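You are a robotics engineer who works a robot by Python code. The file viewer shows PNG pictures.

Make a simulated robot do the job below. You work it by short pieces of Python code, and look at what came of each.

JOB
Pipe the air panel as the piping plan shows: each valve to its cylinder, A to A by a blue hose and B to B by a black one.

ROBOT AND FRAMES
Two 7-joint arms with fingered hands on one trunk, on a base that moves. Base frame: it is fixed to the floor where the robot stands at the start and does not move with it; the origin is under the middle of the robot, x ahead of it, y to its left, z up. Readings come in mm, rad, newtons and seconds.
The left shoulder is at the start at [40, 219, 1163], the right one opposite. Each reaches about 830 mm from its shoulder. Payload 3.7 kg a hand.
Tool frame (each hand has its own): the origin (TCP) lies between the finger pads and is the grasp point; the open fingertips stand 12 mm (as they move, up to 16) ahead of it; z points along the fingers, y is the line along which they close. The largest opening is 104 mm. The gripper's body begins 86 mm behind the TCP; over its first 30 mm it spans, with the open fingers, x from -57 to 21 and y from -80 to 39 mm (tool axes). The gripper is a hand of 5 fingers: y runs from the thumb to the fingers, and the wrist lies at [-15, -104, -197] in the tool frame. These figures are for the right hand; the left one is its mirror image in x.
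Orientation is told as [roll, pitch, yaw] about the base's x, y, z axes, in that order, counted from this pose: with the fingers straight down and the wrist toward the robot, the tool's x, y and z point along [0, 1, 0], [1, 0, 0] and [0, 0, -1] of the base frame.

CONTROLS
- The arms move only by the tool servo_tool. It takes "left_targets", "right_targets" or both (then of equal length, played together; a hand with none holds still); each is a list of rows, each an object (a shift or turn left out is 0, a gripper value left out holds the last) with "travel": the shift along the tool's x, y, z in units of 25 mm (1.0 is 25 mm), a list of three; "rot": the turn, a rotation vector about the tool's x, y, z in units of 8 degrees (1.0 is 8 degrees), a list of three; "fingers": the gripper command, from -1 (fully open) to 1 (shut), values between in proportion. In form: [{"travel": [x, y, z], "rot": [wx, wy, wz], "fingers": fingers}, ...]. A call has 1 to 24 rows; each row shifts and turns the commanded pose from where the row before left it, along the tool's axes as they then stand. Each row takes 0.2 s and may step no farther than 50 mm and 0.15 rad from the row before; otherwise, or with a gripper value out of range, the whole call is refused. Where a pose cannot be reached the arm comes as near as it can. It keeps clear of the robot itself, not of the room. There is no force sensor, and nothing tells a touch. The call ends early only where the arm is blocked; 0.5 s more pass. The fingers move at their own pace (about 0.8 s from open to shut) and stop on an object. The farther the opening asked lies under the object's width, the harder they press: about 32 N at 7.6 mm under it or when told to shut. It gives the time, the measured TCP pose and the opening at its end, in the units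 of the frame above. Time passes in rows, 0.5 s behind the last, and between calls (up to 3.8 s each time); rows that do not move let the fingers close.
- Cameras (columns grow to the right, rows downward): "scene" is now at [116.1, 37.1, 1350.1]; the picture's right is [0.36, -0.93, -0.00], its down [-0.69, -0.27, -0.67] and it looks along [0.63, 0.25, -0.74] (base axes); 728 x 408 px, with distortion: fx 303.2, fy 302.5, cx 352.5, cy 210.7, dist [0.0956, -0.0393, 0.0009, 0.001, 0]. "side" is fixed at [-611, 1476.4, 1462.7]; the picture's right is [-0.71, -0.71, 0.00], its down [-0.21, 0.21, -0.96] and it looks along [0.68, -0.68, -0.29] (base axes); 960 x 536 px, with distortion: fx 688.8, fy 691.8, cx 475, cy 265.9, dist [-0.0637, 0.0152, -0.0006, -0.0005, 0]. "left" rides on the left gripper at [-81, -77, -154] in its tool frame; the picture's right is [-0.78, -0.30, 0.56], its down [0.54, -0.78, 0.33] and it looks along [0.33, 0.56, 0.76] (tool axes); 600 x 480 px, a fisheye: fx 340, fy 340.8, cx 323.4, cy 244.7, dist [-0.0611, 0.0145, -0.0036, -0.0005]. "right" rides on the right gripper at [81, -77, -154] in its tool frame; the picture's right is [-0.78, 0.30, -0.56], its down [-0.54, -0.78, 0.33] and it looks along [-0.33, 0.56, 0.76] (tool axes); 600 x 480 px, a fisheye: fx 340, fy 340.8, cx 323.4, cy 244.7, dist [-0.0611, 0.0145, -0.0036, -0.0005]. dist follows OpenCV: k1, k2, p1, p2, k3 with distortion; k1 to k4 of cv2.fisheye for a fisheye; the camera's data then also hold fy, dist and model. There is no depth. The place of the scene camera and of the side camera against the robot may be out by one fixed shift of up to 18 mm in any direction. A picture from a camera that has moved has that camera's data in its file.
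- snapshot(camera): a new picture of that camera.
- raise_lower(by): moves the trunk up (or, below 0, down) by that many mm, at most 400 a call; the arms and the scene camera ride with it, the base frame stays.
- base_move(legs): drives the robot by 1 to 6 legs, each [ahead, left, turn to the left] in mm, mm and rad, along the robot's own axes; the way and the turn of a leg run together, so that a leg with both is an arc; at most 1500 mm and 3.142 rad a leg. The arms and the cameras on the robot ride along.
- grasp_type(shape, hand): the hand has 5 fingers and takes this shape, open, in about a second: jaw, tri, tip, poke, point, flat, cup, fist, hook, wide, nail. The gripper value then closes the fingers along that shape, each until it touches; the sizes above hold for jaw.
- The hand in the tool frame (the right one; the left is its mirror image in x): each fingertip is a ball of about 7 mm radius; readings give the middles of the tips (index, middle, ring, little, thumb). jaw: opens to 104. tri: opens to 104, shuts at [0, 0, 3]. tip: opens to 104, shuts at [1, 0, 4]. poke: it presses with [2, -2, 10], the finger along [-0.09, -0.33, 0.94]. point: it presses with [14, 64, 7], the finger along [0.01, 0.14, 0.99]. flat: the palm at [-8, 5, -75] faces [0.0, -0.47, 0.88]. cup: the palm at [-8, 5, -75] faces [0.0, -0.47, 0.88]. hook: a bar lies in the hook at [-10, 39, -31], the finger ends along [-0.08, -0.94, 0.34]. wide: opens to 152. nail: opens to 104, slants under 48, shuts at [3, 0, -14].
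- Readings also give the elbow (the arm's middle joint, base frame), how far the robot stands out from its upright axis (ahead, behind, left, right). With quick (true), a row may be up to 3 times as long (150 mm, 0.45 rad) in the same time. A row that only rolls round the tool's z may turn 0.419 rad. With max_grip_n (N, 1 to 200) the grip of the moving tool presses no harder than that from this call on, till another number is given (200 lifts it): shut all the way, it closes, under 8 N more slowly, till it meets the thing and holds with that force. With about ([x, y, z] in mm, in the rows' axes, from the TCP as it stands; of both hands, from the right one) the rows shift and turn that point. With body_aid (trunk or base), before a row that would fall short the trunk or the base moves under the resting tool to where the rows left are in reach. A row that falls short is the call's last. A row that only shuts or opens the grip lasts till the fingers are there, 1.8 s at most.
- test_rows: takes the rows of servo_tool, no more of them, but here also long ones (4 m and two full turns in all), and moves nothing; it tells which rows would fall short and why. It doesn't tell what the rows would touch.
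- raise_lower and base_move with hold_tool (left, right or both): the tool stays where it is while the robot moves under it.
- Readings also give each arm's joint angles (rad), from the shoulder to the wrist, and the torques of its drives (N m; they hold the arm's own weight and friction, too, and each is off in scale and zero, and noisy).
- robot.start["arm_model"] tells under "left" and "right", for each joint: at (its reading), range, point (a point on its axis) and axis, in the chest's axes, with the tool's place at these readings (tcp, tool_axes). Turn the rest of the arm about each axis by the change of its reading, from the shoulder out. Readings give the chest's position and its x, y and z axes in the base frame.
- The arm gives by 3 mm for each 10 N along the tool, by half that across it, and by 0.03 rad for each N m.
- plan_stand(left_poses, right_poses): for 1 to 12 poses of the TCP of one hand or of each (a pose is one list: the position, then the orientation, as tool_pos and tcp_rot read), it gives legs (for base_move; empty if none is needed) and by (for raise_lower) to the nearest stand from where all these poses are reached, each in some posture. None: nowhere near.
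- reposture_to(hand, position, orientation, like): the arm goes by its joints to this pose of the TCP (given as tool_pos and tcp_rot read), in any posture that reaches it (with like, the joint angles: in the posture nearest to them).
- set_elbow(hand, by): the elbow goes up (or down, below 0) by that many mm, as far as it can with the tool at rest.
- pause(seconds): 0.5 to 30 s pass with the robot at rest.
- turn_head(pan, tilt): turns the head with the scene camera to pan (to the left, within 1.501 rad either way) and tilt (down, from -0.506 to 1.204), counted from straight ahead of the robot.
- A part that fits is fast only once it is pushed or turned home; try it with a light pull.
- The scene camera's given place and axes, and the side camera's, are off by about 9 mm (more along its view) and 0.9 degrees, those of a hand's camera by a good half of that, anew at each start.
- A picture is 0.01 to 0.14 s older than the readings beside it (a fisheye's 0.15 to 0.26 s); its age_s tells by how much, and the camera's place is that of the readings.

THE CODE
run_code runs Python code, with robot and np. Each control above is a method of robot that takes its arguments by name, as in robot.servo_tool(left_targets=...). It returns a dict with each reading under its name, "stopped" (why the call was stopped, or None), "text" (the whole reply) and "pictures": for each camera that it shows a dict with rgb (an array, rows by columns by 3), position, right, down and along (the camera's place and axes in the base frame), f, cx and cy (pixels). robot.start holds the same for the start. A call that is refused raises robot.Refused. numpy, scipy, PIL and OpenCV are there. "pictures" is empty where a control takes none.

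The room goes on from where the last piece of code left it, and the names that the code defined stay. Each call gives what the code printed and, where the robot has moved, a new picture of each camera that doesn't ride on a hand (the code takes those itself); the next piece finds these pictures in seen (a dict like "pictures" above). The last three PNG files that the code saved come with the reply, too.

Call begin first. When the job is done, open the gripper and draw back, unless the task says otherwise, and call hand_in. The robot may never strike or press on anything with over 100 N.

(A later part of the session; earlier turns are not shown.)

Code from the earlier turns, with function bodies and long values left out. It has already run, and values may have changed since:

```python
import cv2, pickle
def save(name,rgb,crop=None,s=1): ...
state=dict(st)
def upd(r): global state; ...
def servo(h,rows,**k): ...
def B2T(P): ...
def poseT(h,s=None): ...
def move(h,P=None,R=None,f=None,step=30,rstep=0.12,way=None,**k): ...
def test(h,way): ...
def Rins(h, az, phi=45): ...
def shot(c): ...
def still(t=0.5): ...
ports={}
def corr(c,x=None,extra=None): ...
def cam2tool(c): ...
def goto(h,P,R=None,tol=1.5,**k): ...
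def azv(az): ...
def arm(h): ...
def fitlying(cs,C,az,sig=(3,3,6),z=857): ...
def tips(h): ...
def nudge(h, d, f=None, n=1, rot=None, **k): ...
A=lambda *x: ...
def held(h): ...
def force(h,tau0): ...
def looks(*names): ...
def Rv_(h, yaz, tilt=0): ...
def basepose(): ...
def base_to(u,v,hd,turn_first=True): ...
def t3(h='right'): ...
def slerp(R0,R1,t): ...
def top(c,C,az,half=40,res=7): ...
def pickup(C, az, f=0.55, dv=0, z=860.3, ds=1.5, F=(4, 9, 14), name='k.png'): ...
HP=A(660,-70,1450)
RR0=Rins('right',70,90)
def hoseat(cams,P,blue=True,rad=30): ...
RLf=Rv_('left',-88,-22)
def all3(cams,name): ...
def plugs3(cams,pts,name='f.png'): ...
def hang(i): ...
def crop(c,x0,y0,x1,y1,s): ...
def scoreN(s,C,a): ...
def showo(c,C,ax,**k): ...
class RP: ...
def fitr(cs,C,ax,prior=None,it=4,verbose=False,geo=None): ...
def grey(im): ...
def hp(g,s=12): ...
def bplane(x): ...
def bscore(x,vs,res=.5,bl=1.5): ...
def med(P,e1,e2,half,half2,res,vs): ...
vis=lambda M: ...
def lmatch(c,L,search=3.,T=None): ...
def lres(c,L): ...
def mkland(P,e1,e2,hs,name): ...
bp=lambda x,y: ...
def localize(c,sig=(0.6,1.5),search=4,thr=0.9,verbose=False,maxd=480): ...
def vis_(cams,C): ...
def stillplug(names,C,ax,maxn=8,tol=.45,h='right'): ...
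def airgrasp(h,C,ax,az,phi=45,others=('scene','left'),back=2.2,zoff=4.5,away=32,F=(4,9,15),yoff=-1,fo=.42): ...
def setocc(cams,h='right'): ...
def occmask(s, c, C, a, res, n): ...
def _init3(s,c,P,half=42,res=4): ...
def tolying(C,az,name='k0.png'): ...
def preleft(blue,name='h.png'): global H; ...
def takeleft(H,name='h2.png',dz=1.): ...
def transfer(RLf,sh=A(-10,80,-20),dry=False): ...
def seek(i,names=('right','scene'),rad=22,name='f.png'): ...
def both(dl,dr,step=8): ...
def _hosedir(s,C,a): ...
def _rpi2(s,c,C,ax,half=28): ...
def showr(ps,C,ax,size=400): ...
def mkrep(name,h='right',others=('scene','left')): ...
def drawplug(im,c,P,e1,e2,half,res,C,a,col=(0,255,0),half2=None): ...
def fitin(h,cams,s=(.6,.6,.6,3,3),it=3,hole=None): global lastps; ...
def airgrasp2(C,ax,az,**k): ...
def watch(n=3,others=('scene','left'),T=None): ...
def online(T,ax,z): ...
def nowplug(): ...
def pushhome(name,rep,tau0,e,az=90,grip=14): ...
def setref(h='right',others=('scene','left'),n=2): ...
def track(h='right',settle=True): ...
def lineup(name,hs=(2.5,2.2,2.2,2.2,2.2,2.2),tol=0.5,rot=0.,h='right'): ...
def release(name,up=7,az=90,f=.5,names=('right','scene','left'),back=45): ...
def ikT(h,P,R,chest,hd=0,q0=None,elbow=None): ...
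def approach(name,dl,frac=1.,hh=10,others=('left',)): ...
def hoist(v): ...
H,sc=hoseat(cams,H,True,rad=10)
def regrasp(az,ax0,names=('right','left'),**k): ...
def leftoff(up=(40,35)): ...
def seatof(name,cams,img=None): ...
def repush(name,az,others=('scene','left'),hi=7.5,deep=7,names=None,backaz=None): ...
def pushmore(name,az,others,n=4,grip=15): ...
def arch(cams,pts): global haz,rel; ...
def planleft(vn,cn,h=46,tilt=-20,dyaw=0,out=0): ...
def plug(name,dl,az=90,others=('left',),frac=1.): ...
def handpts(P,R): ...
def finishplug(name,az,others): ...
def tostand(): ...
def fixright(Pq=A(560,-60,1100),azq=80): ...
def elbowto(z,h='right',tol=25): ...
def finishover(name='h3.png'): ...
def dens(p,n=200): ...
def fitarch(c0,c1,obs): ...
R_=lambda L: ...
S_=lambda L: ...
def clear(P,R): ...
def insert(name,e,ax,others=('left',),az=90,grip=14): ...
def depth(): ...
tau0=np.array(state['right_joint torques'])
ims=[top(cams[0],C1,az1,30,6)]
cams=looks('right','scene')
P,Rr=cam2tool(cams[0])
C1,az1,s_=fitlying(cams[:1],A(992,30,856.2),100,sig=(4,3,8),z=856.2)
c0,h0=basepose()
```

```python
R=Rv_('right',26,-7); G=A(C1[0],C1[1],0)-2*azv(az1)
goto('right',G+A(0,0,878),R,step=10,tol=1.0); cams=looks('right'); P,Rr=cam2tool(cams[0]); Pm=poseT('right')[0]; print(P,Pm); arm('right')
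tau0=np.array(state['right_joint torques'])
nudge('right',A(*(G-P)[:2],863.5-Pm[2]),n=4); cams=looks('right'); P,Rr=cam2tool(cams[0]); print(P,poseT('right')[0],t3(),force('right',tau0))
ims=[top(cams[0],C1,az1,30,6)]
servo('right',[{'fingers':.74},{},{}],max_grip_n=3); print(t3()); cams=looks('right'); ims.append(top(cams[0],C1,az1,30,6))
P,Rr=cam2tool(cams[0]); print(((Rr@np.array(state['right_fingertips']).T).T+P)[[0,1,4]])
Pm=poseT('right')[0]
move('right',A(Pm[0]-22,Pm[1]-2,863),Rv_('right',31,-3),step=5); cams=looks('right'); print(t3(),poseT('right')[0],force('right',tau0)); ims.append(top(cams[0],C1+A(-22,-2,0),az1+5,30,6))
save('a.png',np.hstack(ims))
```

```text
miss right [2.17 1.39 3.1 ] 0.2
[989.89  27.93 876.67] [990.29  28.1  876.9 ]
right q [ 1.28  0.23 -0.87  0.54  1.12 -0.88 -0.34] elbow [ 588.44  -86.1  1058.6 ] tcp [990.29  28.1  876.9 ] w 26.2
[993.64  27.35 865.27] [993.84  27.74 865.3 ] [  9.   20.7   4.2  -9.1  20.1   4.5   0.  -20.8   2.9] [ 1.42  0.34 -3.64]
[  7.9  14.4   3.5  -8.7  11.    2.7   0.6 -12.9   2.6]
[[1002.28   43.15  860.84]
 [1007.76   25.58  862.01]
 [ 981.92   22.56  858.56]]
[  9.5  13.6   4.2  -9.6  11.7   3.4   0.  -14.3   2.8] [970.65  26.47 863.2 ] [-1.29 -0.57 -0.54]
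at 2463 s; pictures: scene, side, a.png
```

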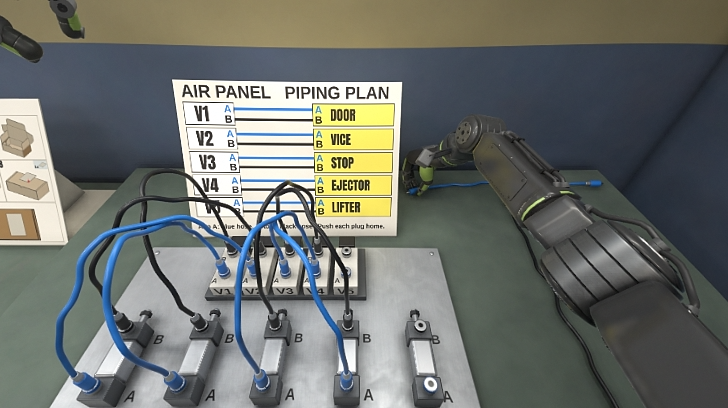

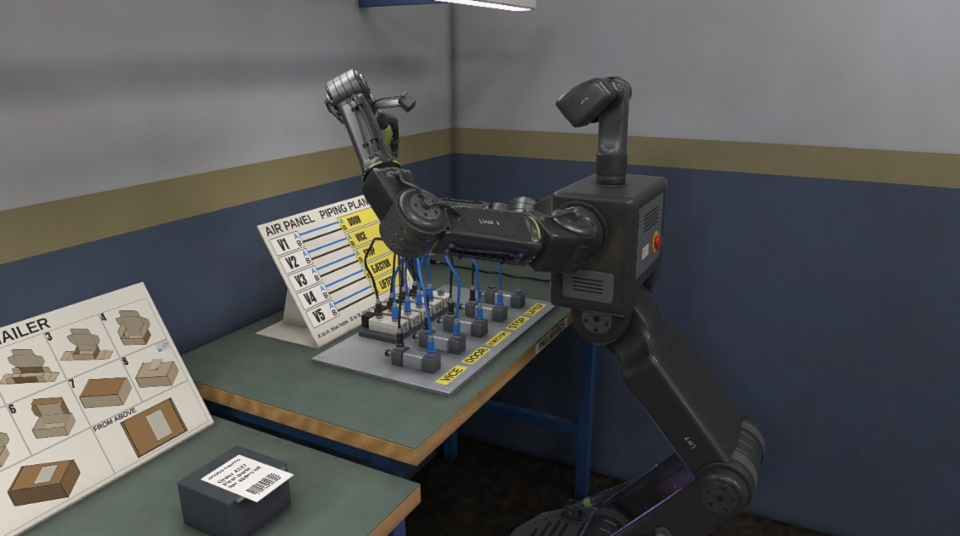

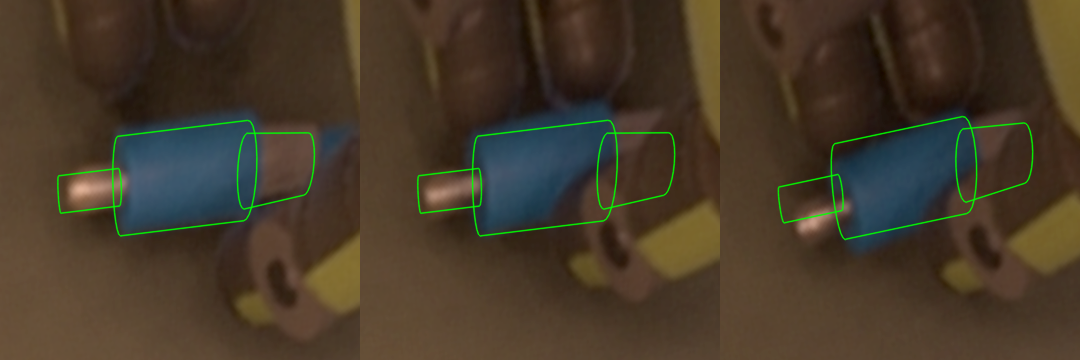

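```python
move('right',A(940,24,862),Rv_('right',40,0),step=5); print(t3(),poseT('right')[0],force('right',tau0)); arm('right')
servo('right',[{'fingers':.55},{},{}],max_grip_n=4)
nudge('right',A(0,0,22),n=3); cams=looks('right','scene')
C1,az1,s_=fitlying(cams[:1],A(940,24,856.2),120,sig=(4,3,8),z=856.2); print(C1,az1,s_)
save('a.png',np.hstack([top(c,C1,az1,50,6) for c in cams]))
```

```text
[  9.5  13.6   4.2  -9.7  11.6   4.4   0.  -14.3   2.8] [939.75  23.89 860.9 ] [-1.48 -0.84 -0.72]
right q [ 1.24  0.31 -0.9   0.69  1.24 -1.08 -0.52] elbow [ 576.37 -110.86 1049.2 ] tcp [939.75  23.89 860.9 ] w 12.5
[938.79  26.23 856.2 ] 116.50661044509684 76.69145174124759
at 2468 s; pictures: scene, side, a.png
```

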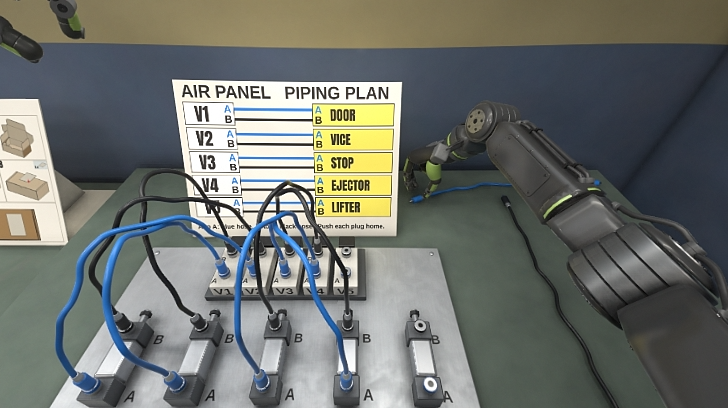

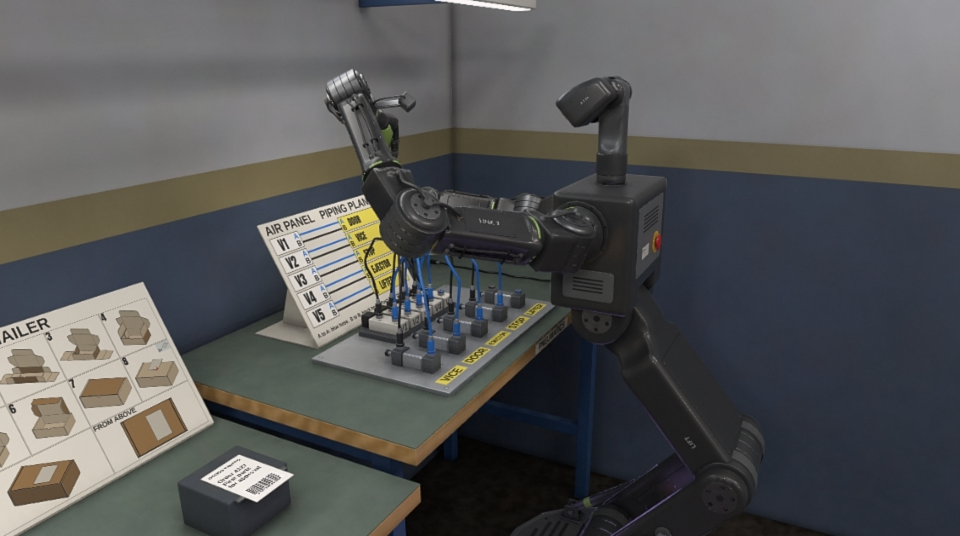

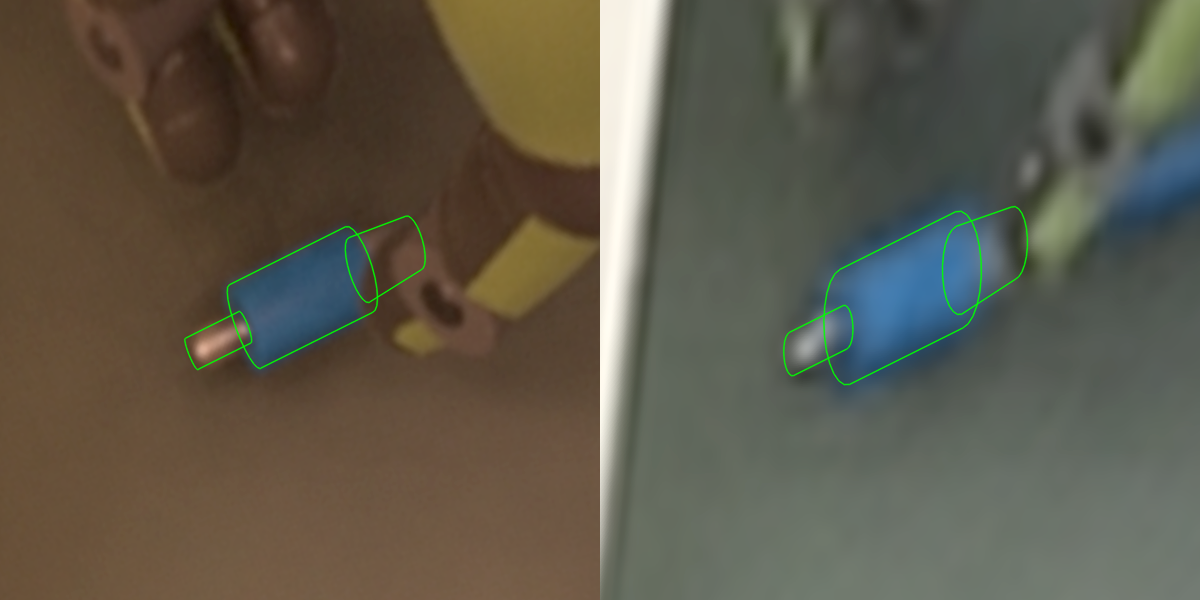

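```python
pickup(C1,az1,f=.55); print(held('right'))
way=[(A(950,0,950),Rins('right',105,20)),(A(960,-70,1060),Rins('right',85,50)),(A(960,-160,1180),Rins('right',60,75)),(A(940,-220,1290),Rins('right',42,88)),(A(900,-220,1345),Rins('right',40,90)),(A(800,-110,1400),Rins('right',62,90)),(A(778,-80,1417),RR0)]
print(test('right',way)[:400])
c0,h0=basepose(); q=None
for w in way:
    q,e,el=ikT('right',*w,c0,q0=q); print(q,e,el)
```

```text
plug [940.35  25.14 856.2 ] 115.02149730460702 92.07348541504987 cam-tool [-0.2   0.55 -0.57]
down [940.35  26.21 862.4 ] [  8.9  17.8   3.7  -9.7  18.    4.3   1.3 -20.    3. ] [ 2.83  0.25 -4.69]
4 [  9.3  10.4   3.9  -9.   10.8   2.9   0.8 -17.    4. ] 8.5
9 [  7.8   7.8   4.2  -8.1   9.3   3.5   0.5 -14.8   4.4] 3.7
14 [  9.7   7.9   3.6  -8.8   7.9   4.7   0.3 -13.7   4. ] 4.1
up [  9.7   7.9   3.6  -8.6   9.2   3.6   0.7 -13.8   3.7] 3.4
21.700000000000003
every row is in reach
right fingertips at the last pose, as now bent (base frame): [[775.0, 155.0, 1427.0], [777.0, 154.0, 1408.0], [760.0, 86.0, 1392.0], [758.0, 80.0, 1380.0], [754.0, 156.0, 1417.0]]
[ 1.37  0.4  -0.95  0.67  1.4  -1.12 -0.04] 0.0 [ 580.99 -135.93 1089.61]
[ 1.36  0.53 -0.6   0.66  1.48 -1.16  0.26] 0.0 [ 562.69 -178.52 1095.16]
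[ 1.21  0.7  -0.33  1.02  1.33 -0.94  0.86] 0.0 [ 524.16 -226.8  1067.7 ]
[ 1.24  0.75 -0.25  1.22  0.95 -0.86  1.39] 0.0 [ 514.29 -241.33 1078.42]
[ 1.3   0.82 -0.26  1.35  0.9  -0.97  1.55] 0.0 [ 503.98 -255.89 1096.7 ]
[ 1.41  0.9  -0.31  1.56  1.32 -1.12  1.57] 0.0 [ 487.8  -273.32 1123.34]
[ 1.53  0.96 -0.47  1.54  1.54 -1.06  1.53] 0.0 [ 476.66 -282.26 1147.13]
at 2477 s; pictures: scene, side, k.png
```

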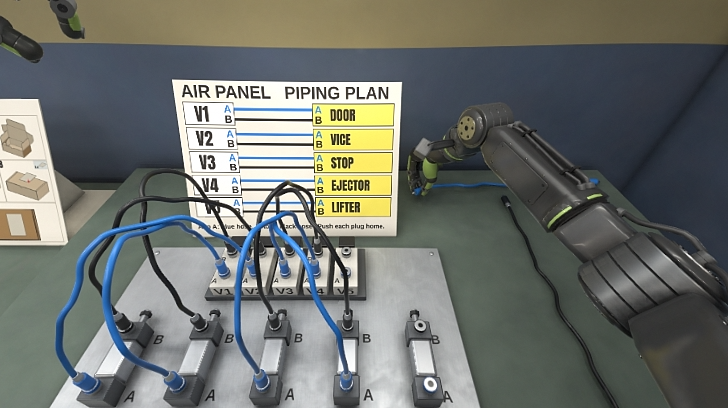

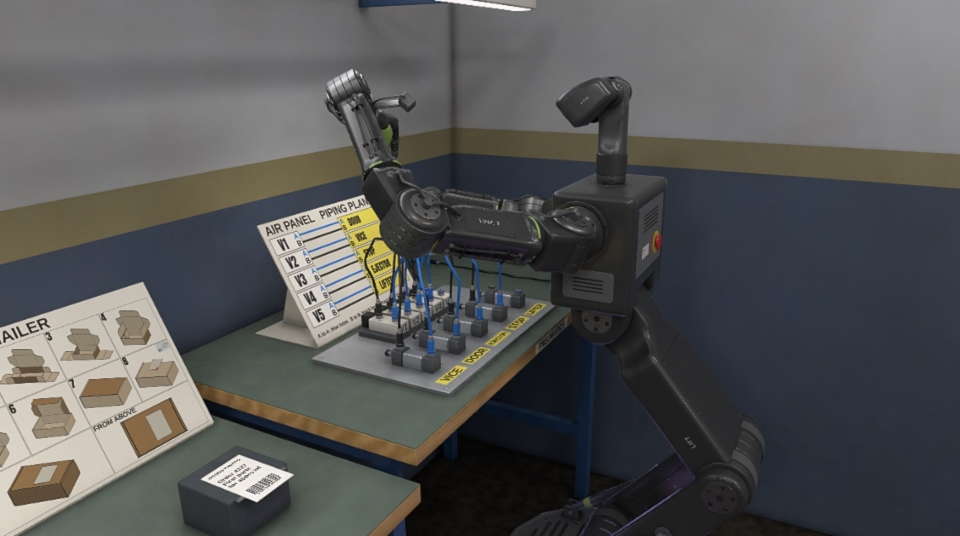

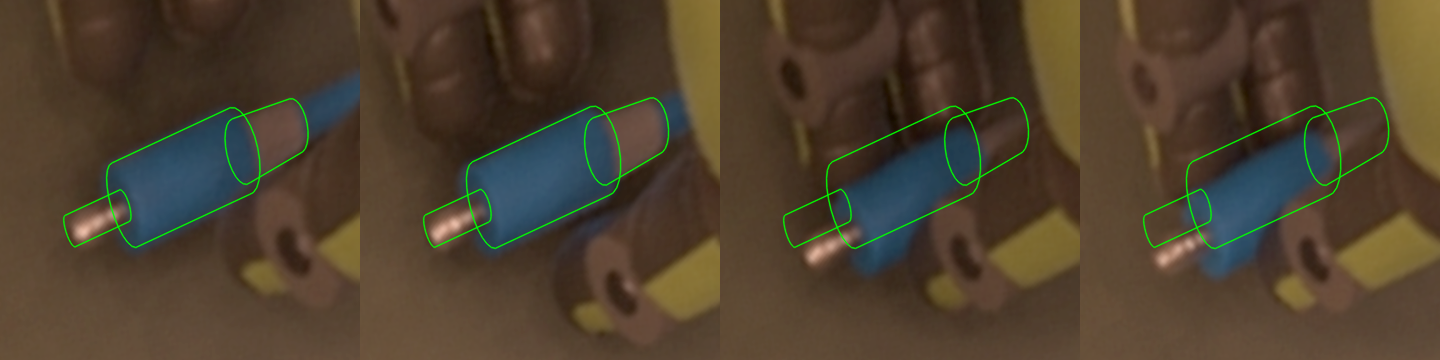

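```python
for w in way[:5]:
    move('right',*w,step=18,rstep=.08); print(poseT('right')[0],held('right'),B2T(state['right_elbow']))
    if held('right')<18: print('lost?'); break
upd(robot.turn_head(pan=-.4,tilt=.5))
```

```text
[950.98  -1.61 951.  ] 20.4 [ 578.56 -131.08 1078.9 ]
[ 959.73  -69.12 1059.8 ] 22.200000000000003 [ 562.25 -179.63 1093.6 ]
[ 957.78 -160.65 1179.5 ] 21.200000000000003 [ 512.73 -238.64 1071.  ]
[ 942.65 -219.71 1289.5 ] 21.200000000000003 [ 500.4  -259.13 1092.5 ]
[ 898.87 -219.6  1344.9 ] 21.200000000000003 [ 488.29 -273.1  1107.9 ]
at 2489 s; pictures: scene, side
```

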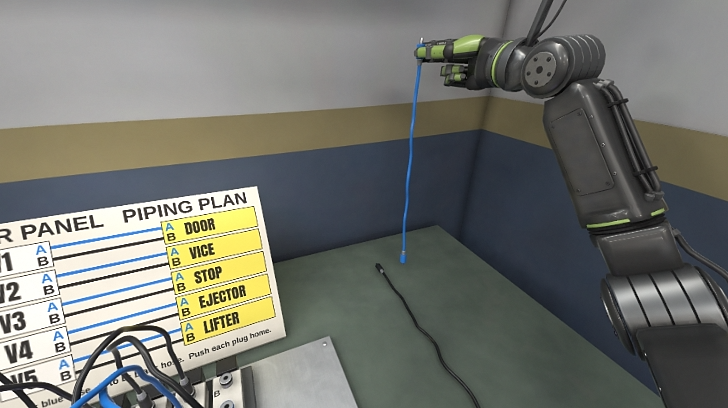

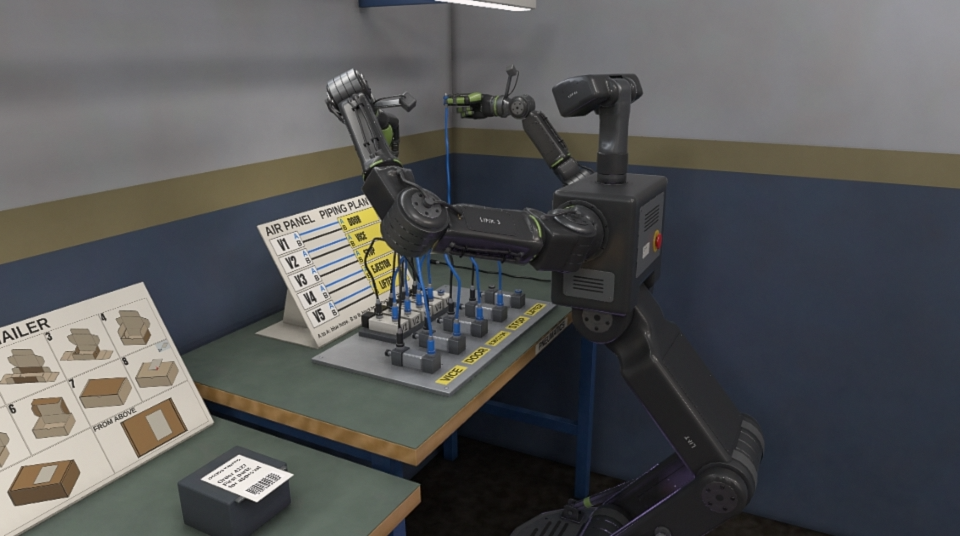

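```python
for w in way[5:]:
    move('right',*w,step=16,rstep=.08); print(poseT('right')[0],held('right'),B2T(state['right_elbow']))
base_to(130,200,0); upd(robot.raise_lower(by=33)); print(basepose(),held('right'))
goto('right',HP,RR0,step=15); arm('right')
move('left',A(610,290,1265),Rv_('left',-70,-20),step=20); arm('left')
print(RLf)
```

```text
[ 798.52 -109.34 1398.9 ] 22.3 [ 485.76 -277.97 1123.5 ]
[ 778.02  -80.28 1417.8 ] 22.3 [ 496.92 -266.43 1135.8 ]
base (array([ 128.32,  201.49, 1134.5 ]), np.float64(0.09767397947502636)) [571.0, 362.0, 553.0, 528.0]
(array([ 129.33,  200.03, 1168.  ]), np.float64(0.09767397947502636)) 22.3
right q [ 1.48  0.86 -0.31  1.54  1.44 -1.18  1.53] elbow [ 379.02 -252.55 1166.4 ] tcp [ 659.41  -69.43 1450.2 ] w 2.7
miss left [-3.16 -0.63 -2.1 ] 0.1
left q [ 1.94  0.77 -1.28  1.51  2.17 -1.18 -0.34] elbow [ 387.98  626.33 1259.5 ] tcp [ 613.16  290.63 1267.1 ] w 23.3
[[ 1.    0.03  0.01]
 [ 0.03 -0.93 -0.37]
 [ 0.    0.37 -0.93]]
at 2501 s; pictures: scene, side
```

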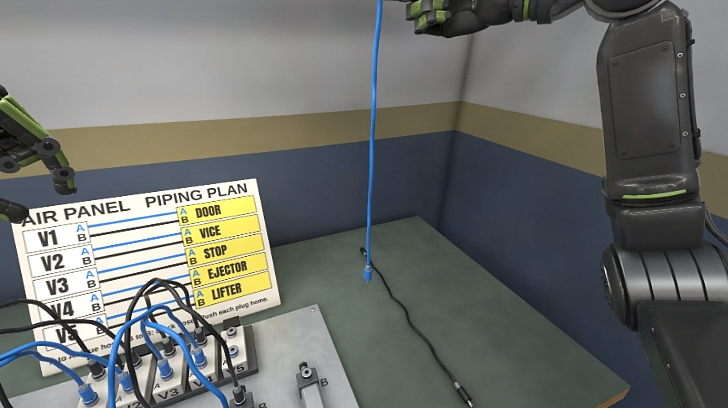

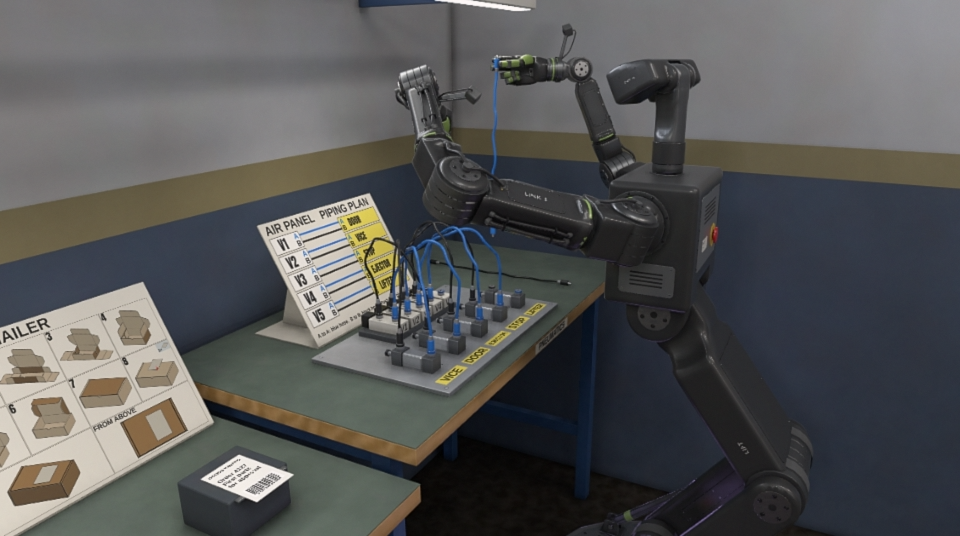

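```python
upd(robot.set_elbow(hand='right',by=-30)); arm('right')
preleft(True)
```

```text
right q [ 1.42  0.67 -0.05  1.55  1.25 -1.39  1.48] elbow [ 415.86 -215.5  1152.3 ] tcp [ 658.49  -69.04 1449.8 ] w 2.7
left q [ 2.02  0.1  -1.63  1.57  0.93 -0.91  2.54] elbow [ 451.5   430.51 1305.2 ] tcp [ 655.43   -8.92 1230.2 ] w 35.8
[ 671.14  -70.26 1230.  ] [array([118.4,   0. ,  -0.1]), array([87.6,  0. ,  0. ])]
[ 671.45  -70.66 1230.  ] [array([117.7,   0. ,  -0.1]), array([87.7,  0.2, -0. ])]
[ 671.45  -70.66 1230.  ] [array([131.2,   0. ,  -0.2]), array([88. ,  0.2, -0. ])]
at 2512 s; pictures: scene, side, h.png
```

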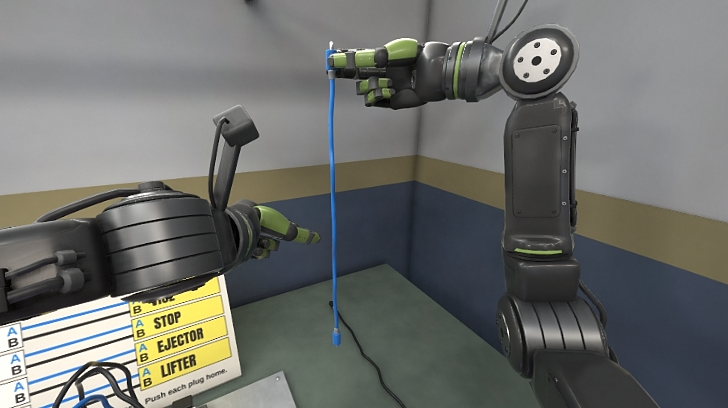

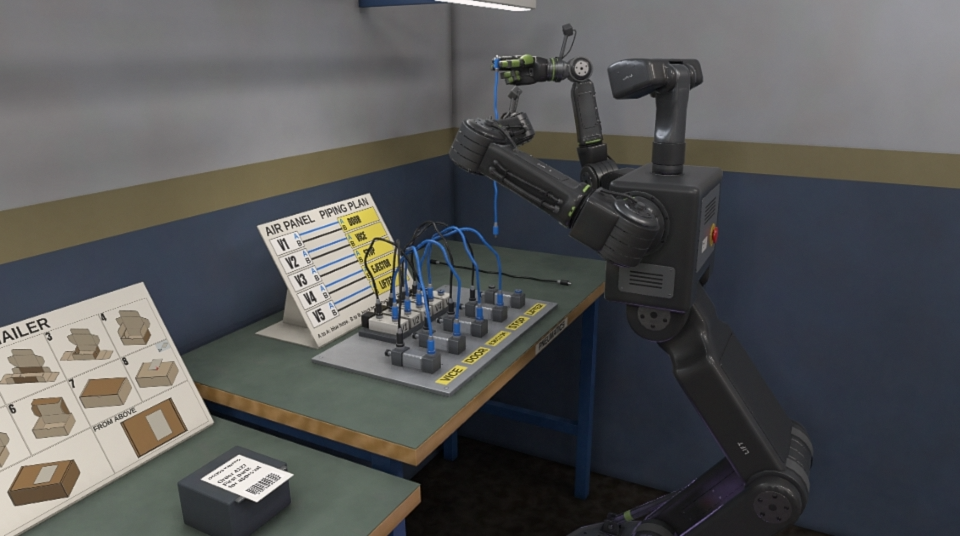

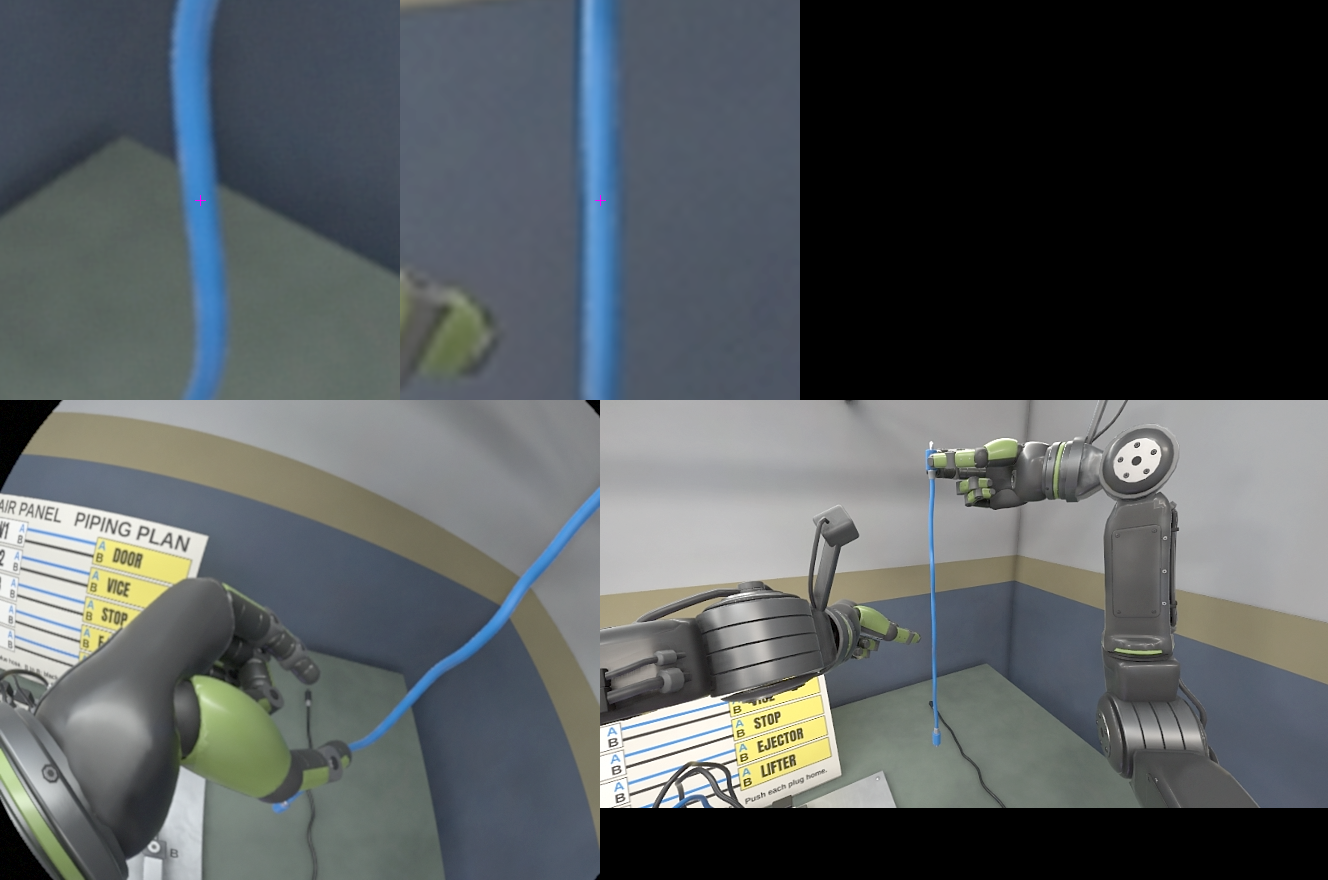

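```python
takeleft(H); print(transfer(RLf,dry=True))
```

```text
[-0.6  5.9  5.4  0.6 -7.4  4.6] 0.0
left q [ 1.97 -0.1  -1.58  1.31  0.93 -0.91  2.44] elbow [ 457.19  366.02 1289.4 ] tcp [ 672.2   -68.32 1230.6 ] w 0.0
every row is in reach
every row is in reach
True
at 2519 s; pictures: scene, side, h2.png
```

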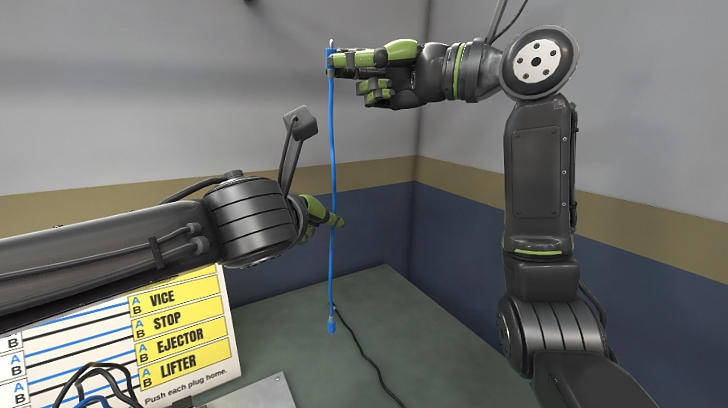

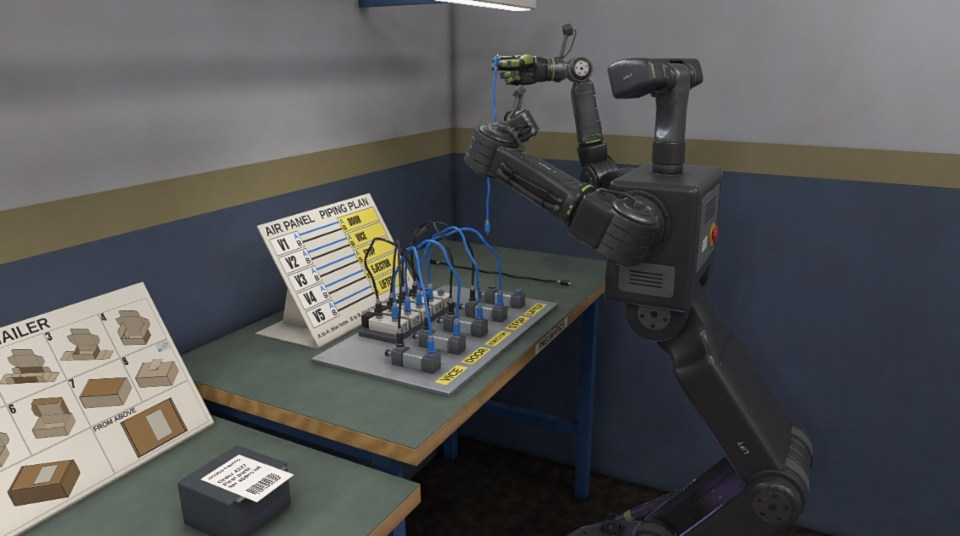

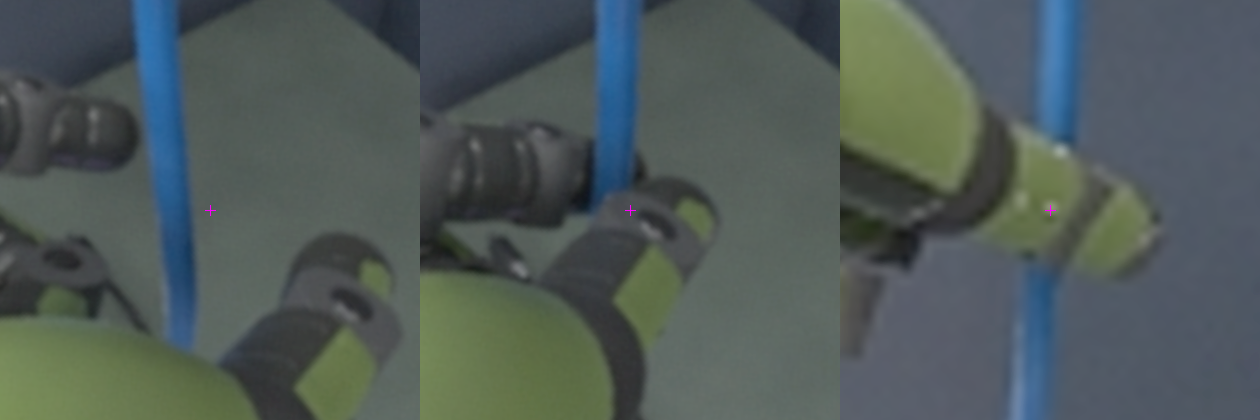

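```python
def lowplug():
    c=corr(shot('scene')); return c
c0=lowplug()
nudge('right',A(0,0,-10),n=3); still(1.0); c1=lowplug(); cl=corr(shot('left'))
print(tips('left')[0].ravel())
save('a.png',np.hstack([crop(c0,290,30,380,350,3),crop(c1,290,30,380,350,3),cv2.resize(crop(cl,220,200,440,400,4),(1056,960))]))
```

```text
[-0.6  5.9  5.4  0.1 -5.6  4.8]
at 2522 s; pictures: scene, side, a.png
```

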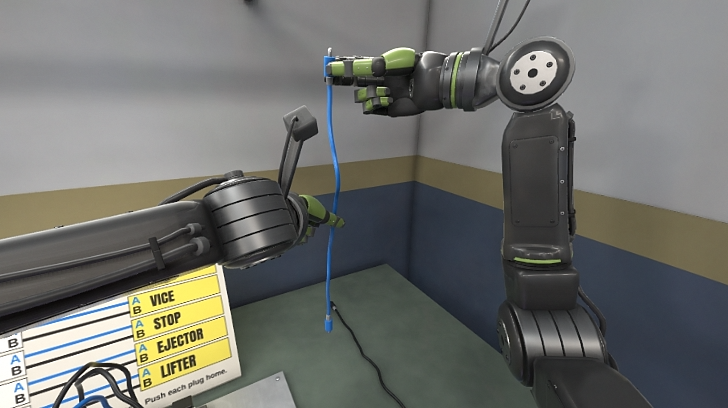

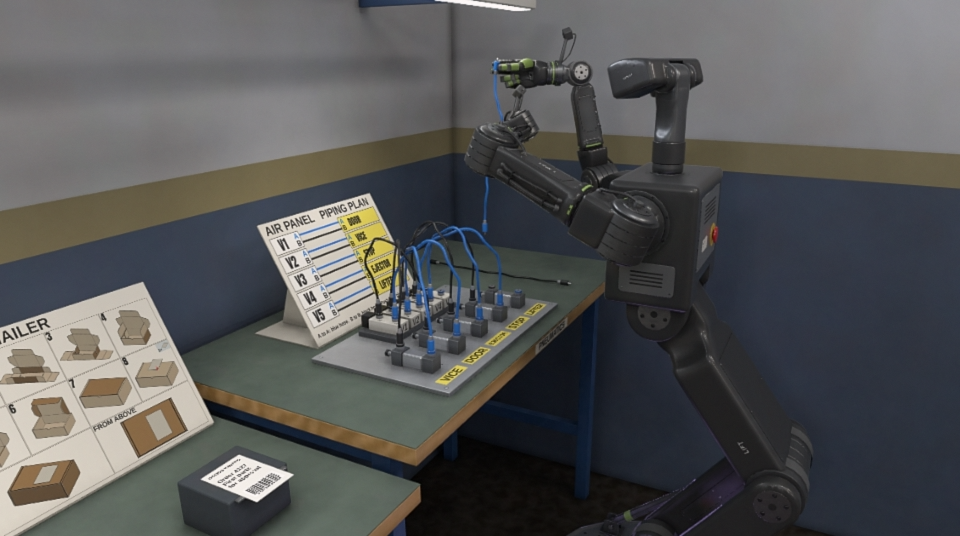

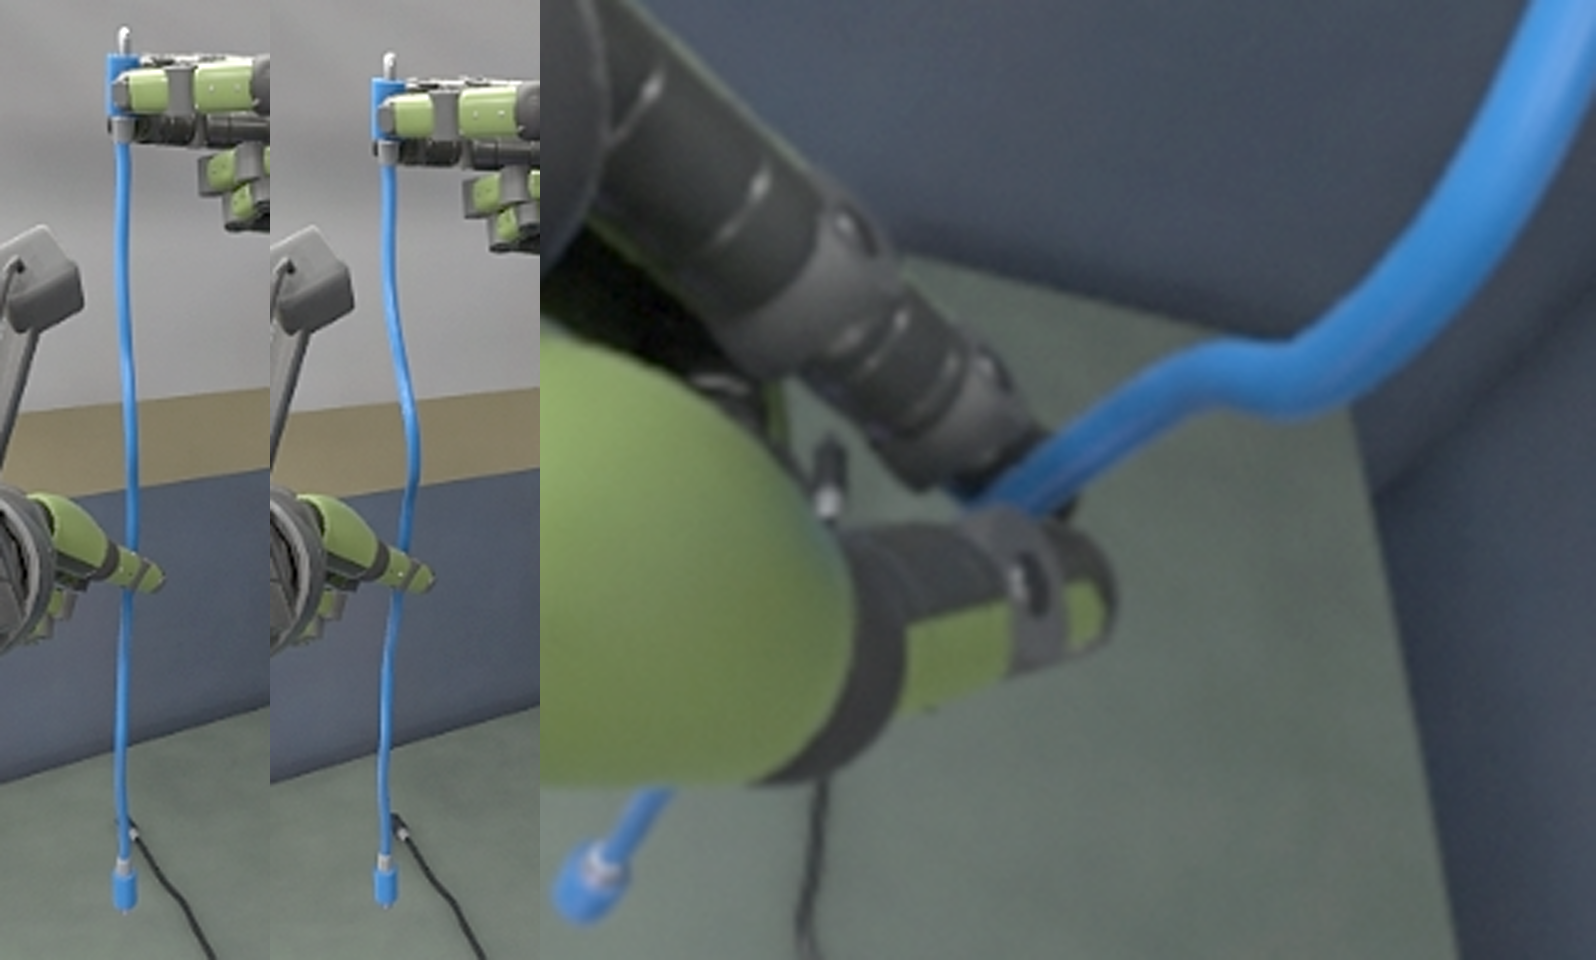

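```python
nudge('right',A(0,0,9),n=3)
cams=finishover()
```

```text
[  8.7   6.5   4.4  -7.7   8.1   5.6   0.9 -11.7   2.9]
left q [ 1.84 -0.07 -1.35  0.73  2.27 -1.09 -0.74] elbow [ 468.41  377.76 1258.  ] tcp [ 662.06   10.7  1207.9 ] w 0.0
right q [ 0.31 -0.02  0.4   1.83  2.56 -1.49 -1.04] elbow [283.45 -23.39 873.9 ] tcp [ 473.62   13.41 1162.3 ] w 1.2
right q [-0.18  1.14  0.47  2.04  2.02 -0.68  0.24] elbow [ 160.37 -311.71 1043.9 ] tcp [ 572.94  -89.94 1120.8 ] w 32.5
right q [ 0.16  0.75  0.5   2.04  1.67 -1.11  0.4 ] elbow [ 220.53 -241.84  948.3 ] tcp [ 573.    -89.75 1121.3 ] w 32.5
right q [ 0.54  1.03 -0.    1.86  1.55 -1.32  0.71] elbow [ 268.21 -290.41 1039.6 ] tcp [ 608.57  -90.38 1079.7 ] w 32.5
at 2543 s; pictures: scene, side, h3.png
```

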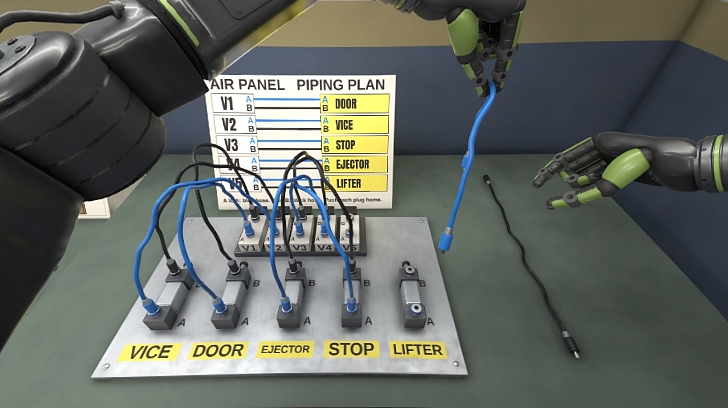

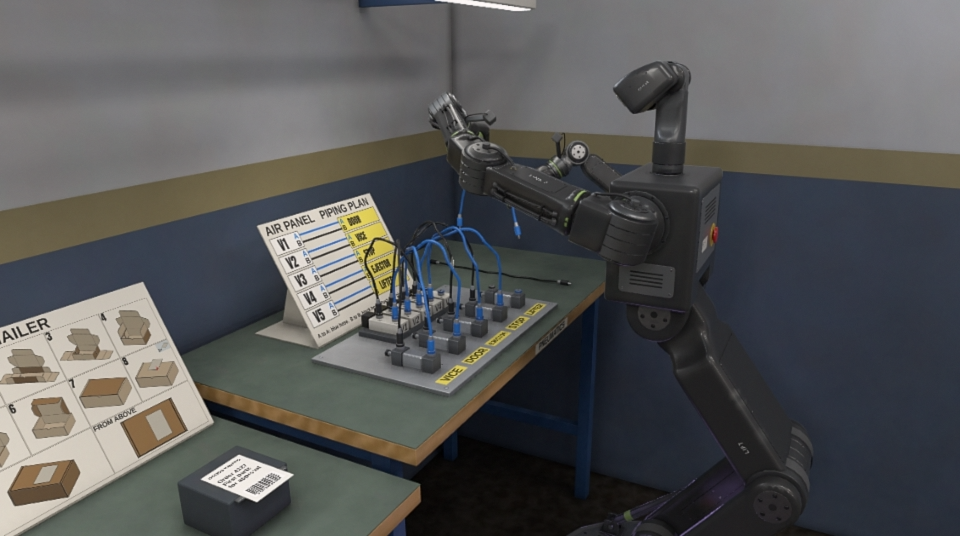

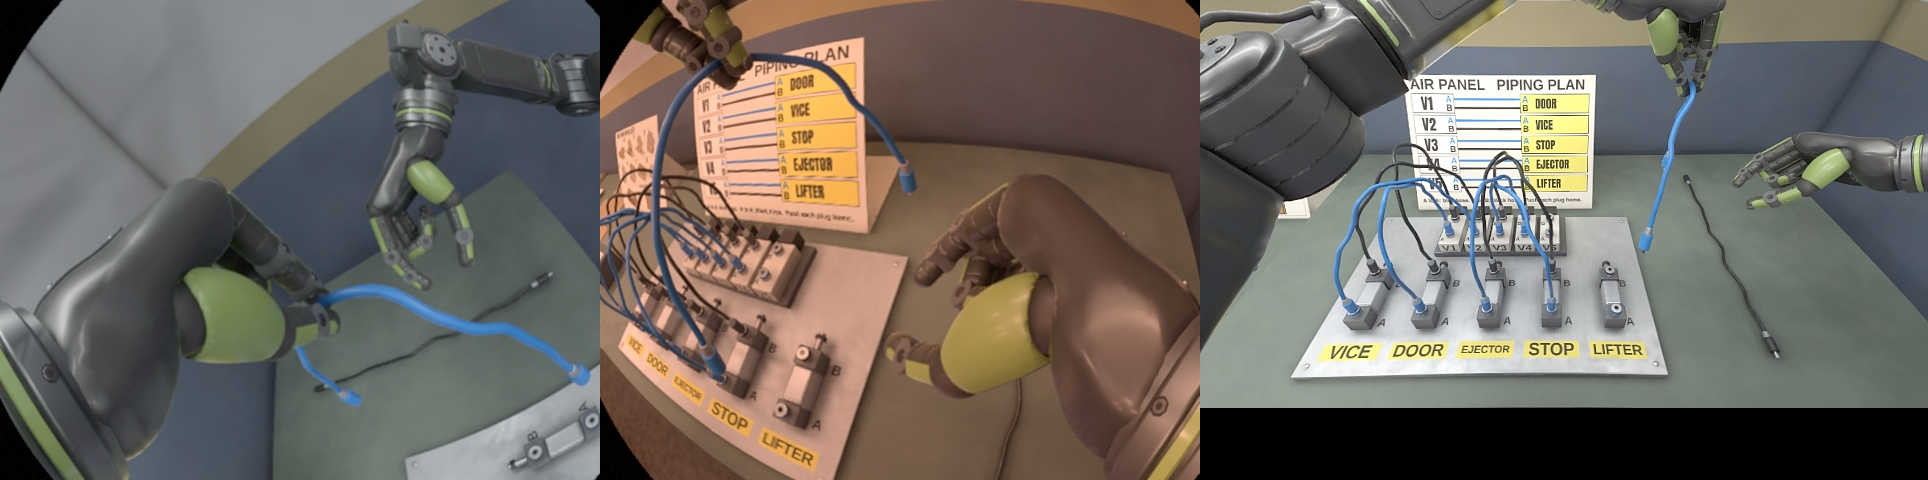

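```python
arch(cams,[[(580,374),(113,366),(446,242)],[(350,398),(308,181),(466,164)]])
print([k for k in ports])
Pt,Rt=planleft('V5A','LIFTERA',out=8)
```

```text
[ 542.45   56.06 1050.09] [-0.37  0.16 -0.92] [62, 76, 111] rel left [-120.06   45.92 -157.31] 203.1497635920785
[ 757.52  -32.09 1032.65] [-0.07  0.03 -1.  ] [65, 82, 89] rel left [  95.01  -42.24 -174.75] 203.33958809455194
span 233.09054617870572 hose az minus left yaw 65.47298858580147
['VICEA', 'VICEB', 'DOORA', 'DOORB', 'EJECTORA', 'EJECTORB', 'STOPA', 'STOPB', 'LIFTERA', 'LIFTERB', 'V1A', 'V1B', 'V2A', 'V2B', 'V3A', 'V3B', 'V4A', 'V4B', 'V5A', 'V5B']
yaw -31.275326209254906 left [ 615.44  131.75 1133.24] far [697.53 191.87 957.19] [-0.1  -0.02 -1.  ] near [506.07  60.51 977.58] [-0.36 -0.2  -0.91] port [528.77  77.19 903.06] mid [609.85 132.28 907.13]
at 2543 s; pictures: f.png
```

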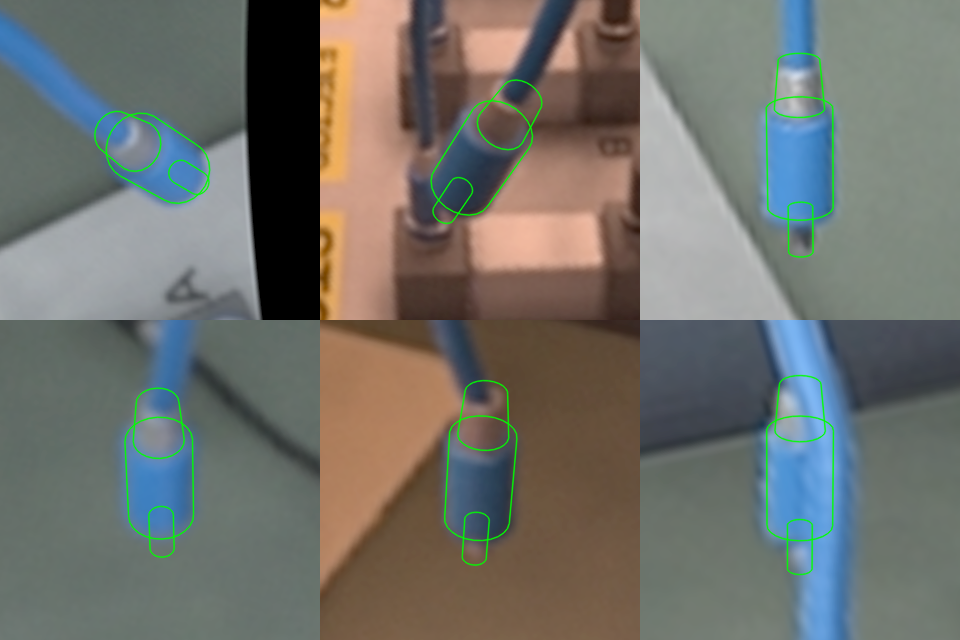

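```python
c0,h0=basepose()
for (u,v) in ((130,200),(165,200),(165,170),(175,150)):
    ch=A(u,v,c0[2]); print(u,v)
    print('  L',*ikT('left',Pt,Rt,ch))
    for n,az in (('V5A',126),('LIFTERA',110),('V5B',130),('LIFTERB',122)):
        print('  R',n,*ikT('right',ports[n]+A(0,0,15),Rins('right',az,45),ch))
```

```text
130 200
  L [ 1.8   0.39 -1.44  1.92  0.97 -1.2   1.13] 0.0 [ 460.38  519.86 1239.01]
  R V5A [ 1.01  0.37 -0.85  1.11  1.67 -1.13  0.02] 0.0 [ 430.73 -119.46 1020.66]
  R LIFTERA [ 0.36  0.96 -0.5   2.07  1.46 -0.89  0.52] 0.0 [ 251.12 -273.94  996.82]
  R V5B [ 1.18  0.16 -0.8   0.59  1.72 -1.27 -0.3 ] 0.0 [ 464.57  -57.57 1061.74]
  R LIFTERB [ 0.67  0.73 -0.59  1.61  1.66 -1.16  0.13] 0.0 [ 332.26 -221.98  986.71]
165 200
  L [ 1.86  0.4  -1.47  2.03  0.98 -1.24  1.25] 0.0 [ 489.77  522.61 1256.07]
  R V5A [ 0.94  0.45 -0.85  1.33  1.63 -1.1   0.14] 0.0 [ 446.35 -144.68 1007.18]
  R LIFTERA [ 0.24  1.04 -0.45  2.19  1.43 -0.83  0.57] 0.0 [ 260.38 -288.31 1008.51]
  R V5B [ 1.07  0.31 -0.85  0.95  1.72 -1.21 -0.11] 0.0 [ 478.42 -100.78 1032.89]
  R LIFTERB [ 0.57  0.79 -0.55  1.76  1.65 -1.13  0.19] 0.0 [ 340.86 -238.2   983.5 ]
165 170
  L [ 1.84  0.5  -1.44  2.09  1.   -1.23  1.21] 0.0 [ 479.99  521.81 1247.56]
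  R V5A [ 0.97  0.4  -0.9   1.31  1.61 -1.05  0.18] 0.0 [ 455.29 -159.39 1009.85]
  R LIFTERA [ 0.33  0.98 -0.57  2.22  1.3  -0.84  0.7 ] 0.0 [ 279.63 -306.51  997.61]
  R V5B [ 1.08  0.25 -0.88  0.93  1.7  -1.17 -0.08] 0.0 [ 483.72 -113.84 1034.72]
  R LIFTERB [ 0.6   0.75 -0.61  1.79  1.59 -1.09  0.26] 0.0 [ 352.64 -257.04  979.88]
175 150
  L [ 1.84  0.57 -1.43  2.16  1.02 -1.23  1.2 ] 0.0 [ 480.08  521.6  1245.87]
  R V5A [ 0.97  0.39 -0.94  1.35  1.58 -1.01  0.24] 0.0 [ 466.69 -174.66 1008.9 ]
  R LIFTERA [ 0.33  0.92 -0.58  2.26  1.19 -0.88  0.79] 0.0 [ 293.21 -315.26  983.33]
  R V5B [ 1.07  0.24 -0.91  0.99  1.69 -1.13 -0.03] 0.0 [ 492.51 -131.3  1031.05]
  R LIFTERB [ 0.62  0.75 -0.68  1.84  1.55 -1.04  0.33] 0.0 [ 365.51 -276.53  981.63]
at 2543 s; pictures: none, as the robot has not moved
```

```python
move('right',A(570,-120,1090),Rins('right',88,45))
base_to(165,185,0)
PL,RL=poseT('left')
move('left',way=[(A(650,20,1205),slerp(RL,Rt,.5)),(Pt+A(0,-70,50),Rt)],step=14,rstep=.06); arm('left')
goto('left',Pt+A(0,-20,12),Rt,step=10,tol=3); goto('left',Pt,Rt,step=8,tol=3); arm('left')
az=126; Rr_=Rins('right',az,45); Pr=ports['V5A']+A(0,0,75)-85*azv(az)
way=[(A(670,-40,1040),slerp(poseT('right')[1],Rr_,.6)),(Pr+A(5,-50,15),Rr_)]
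print(test('right',way+[(Pr,Rr_)])[:300]); print('cam',Pr+Rr_@A(81,-77,-154),'wrist',Pr+Rr_@A(-15,-104,-197), hang(0),hang(1))
```

```text
base (array([ 166.77,  185.65, 1168.3 ]), np.float64(0.10315020579685896)) [599.0, 339.0, 273.0, 575.0]
miss left [ 2.23 -3.62 -1.46] 0.4
left q [ 2.52  0.14 -1.99  1.83  1.38 -0.72  1.45] elbow [ 396.36  434.19 1421.1 ] tcp [ 613.21   65.37 1184.7 ] w 0.0
left q [ 2.45  0.32 -2.08  2.06  1.11 -0.7   1.6 ] elbow [ 403.94  491.79 1399.9 ] tcp [ 614.98  131.02 1133.2 ] w 0.0
every row is in reach
right fingertips at the last pose, as now bent (base frame): [[686.0, 348.0, 983.0], [704.0, 302.0, 1013.0], [716.0, 289.0, 1007.0], [726.0, 280.0, 1003.0], [660.0, 312.0, 983.0]]
cam [ 708.93   31.59 1152.36] wrist [ 744.85  -63.8  1114.89] (array([505.17,  59.59, 977.93]), array([-0.37, -0.2 , -0.91])) (array([696.71, 190.74, 956.85]), array([-0.1 , -0.02, -0.99]))
at 2553 s; pictures: scene, side
```

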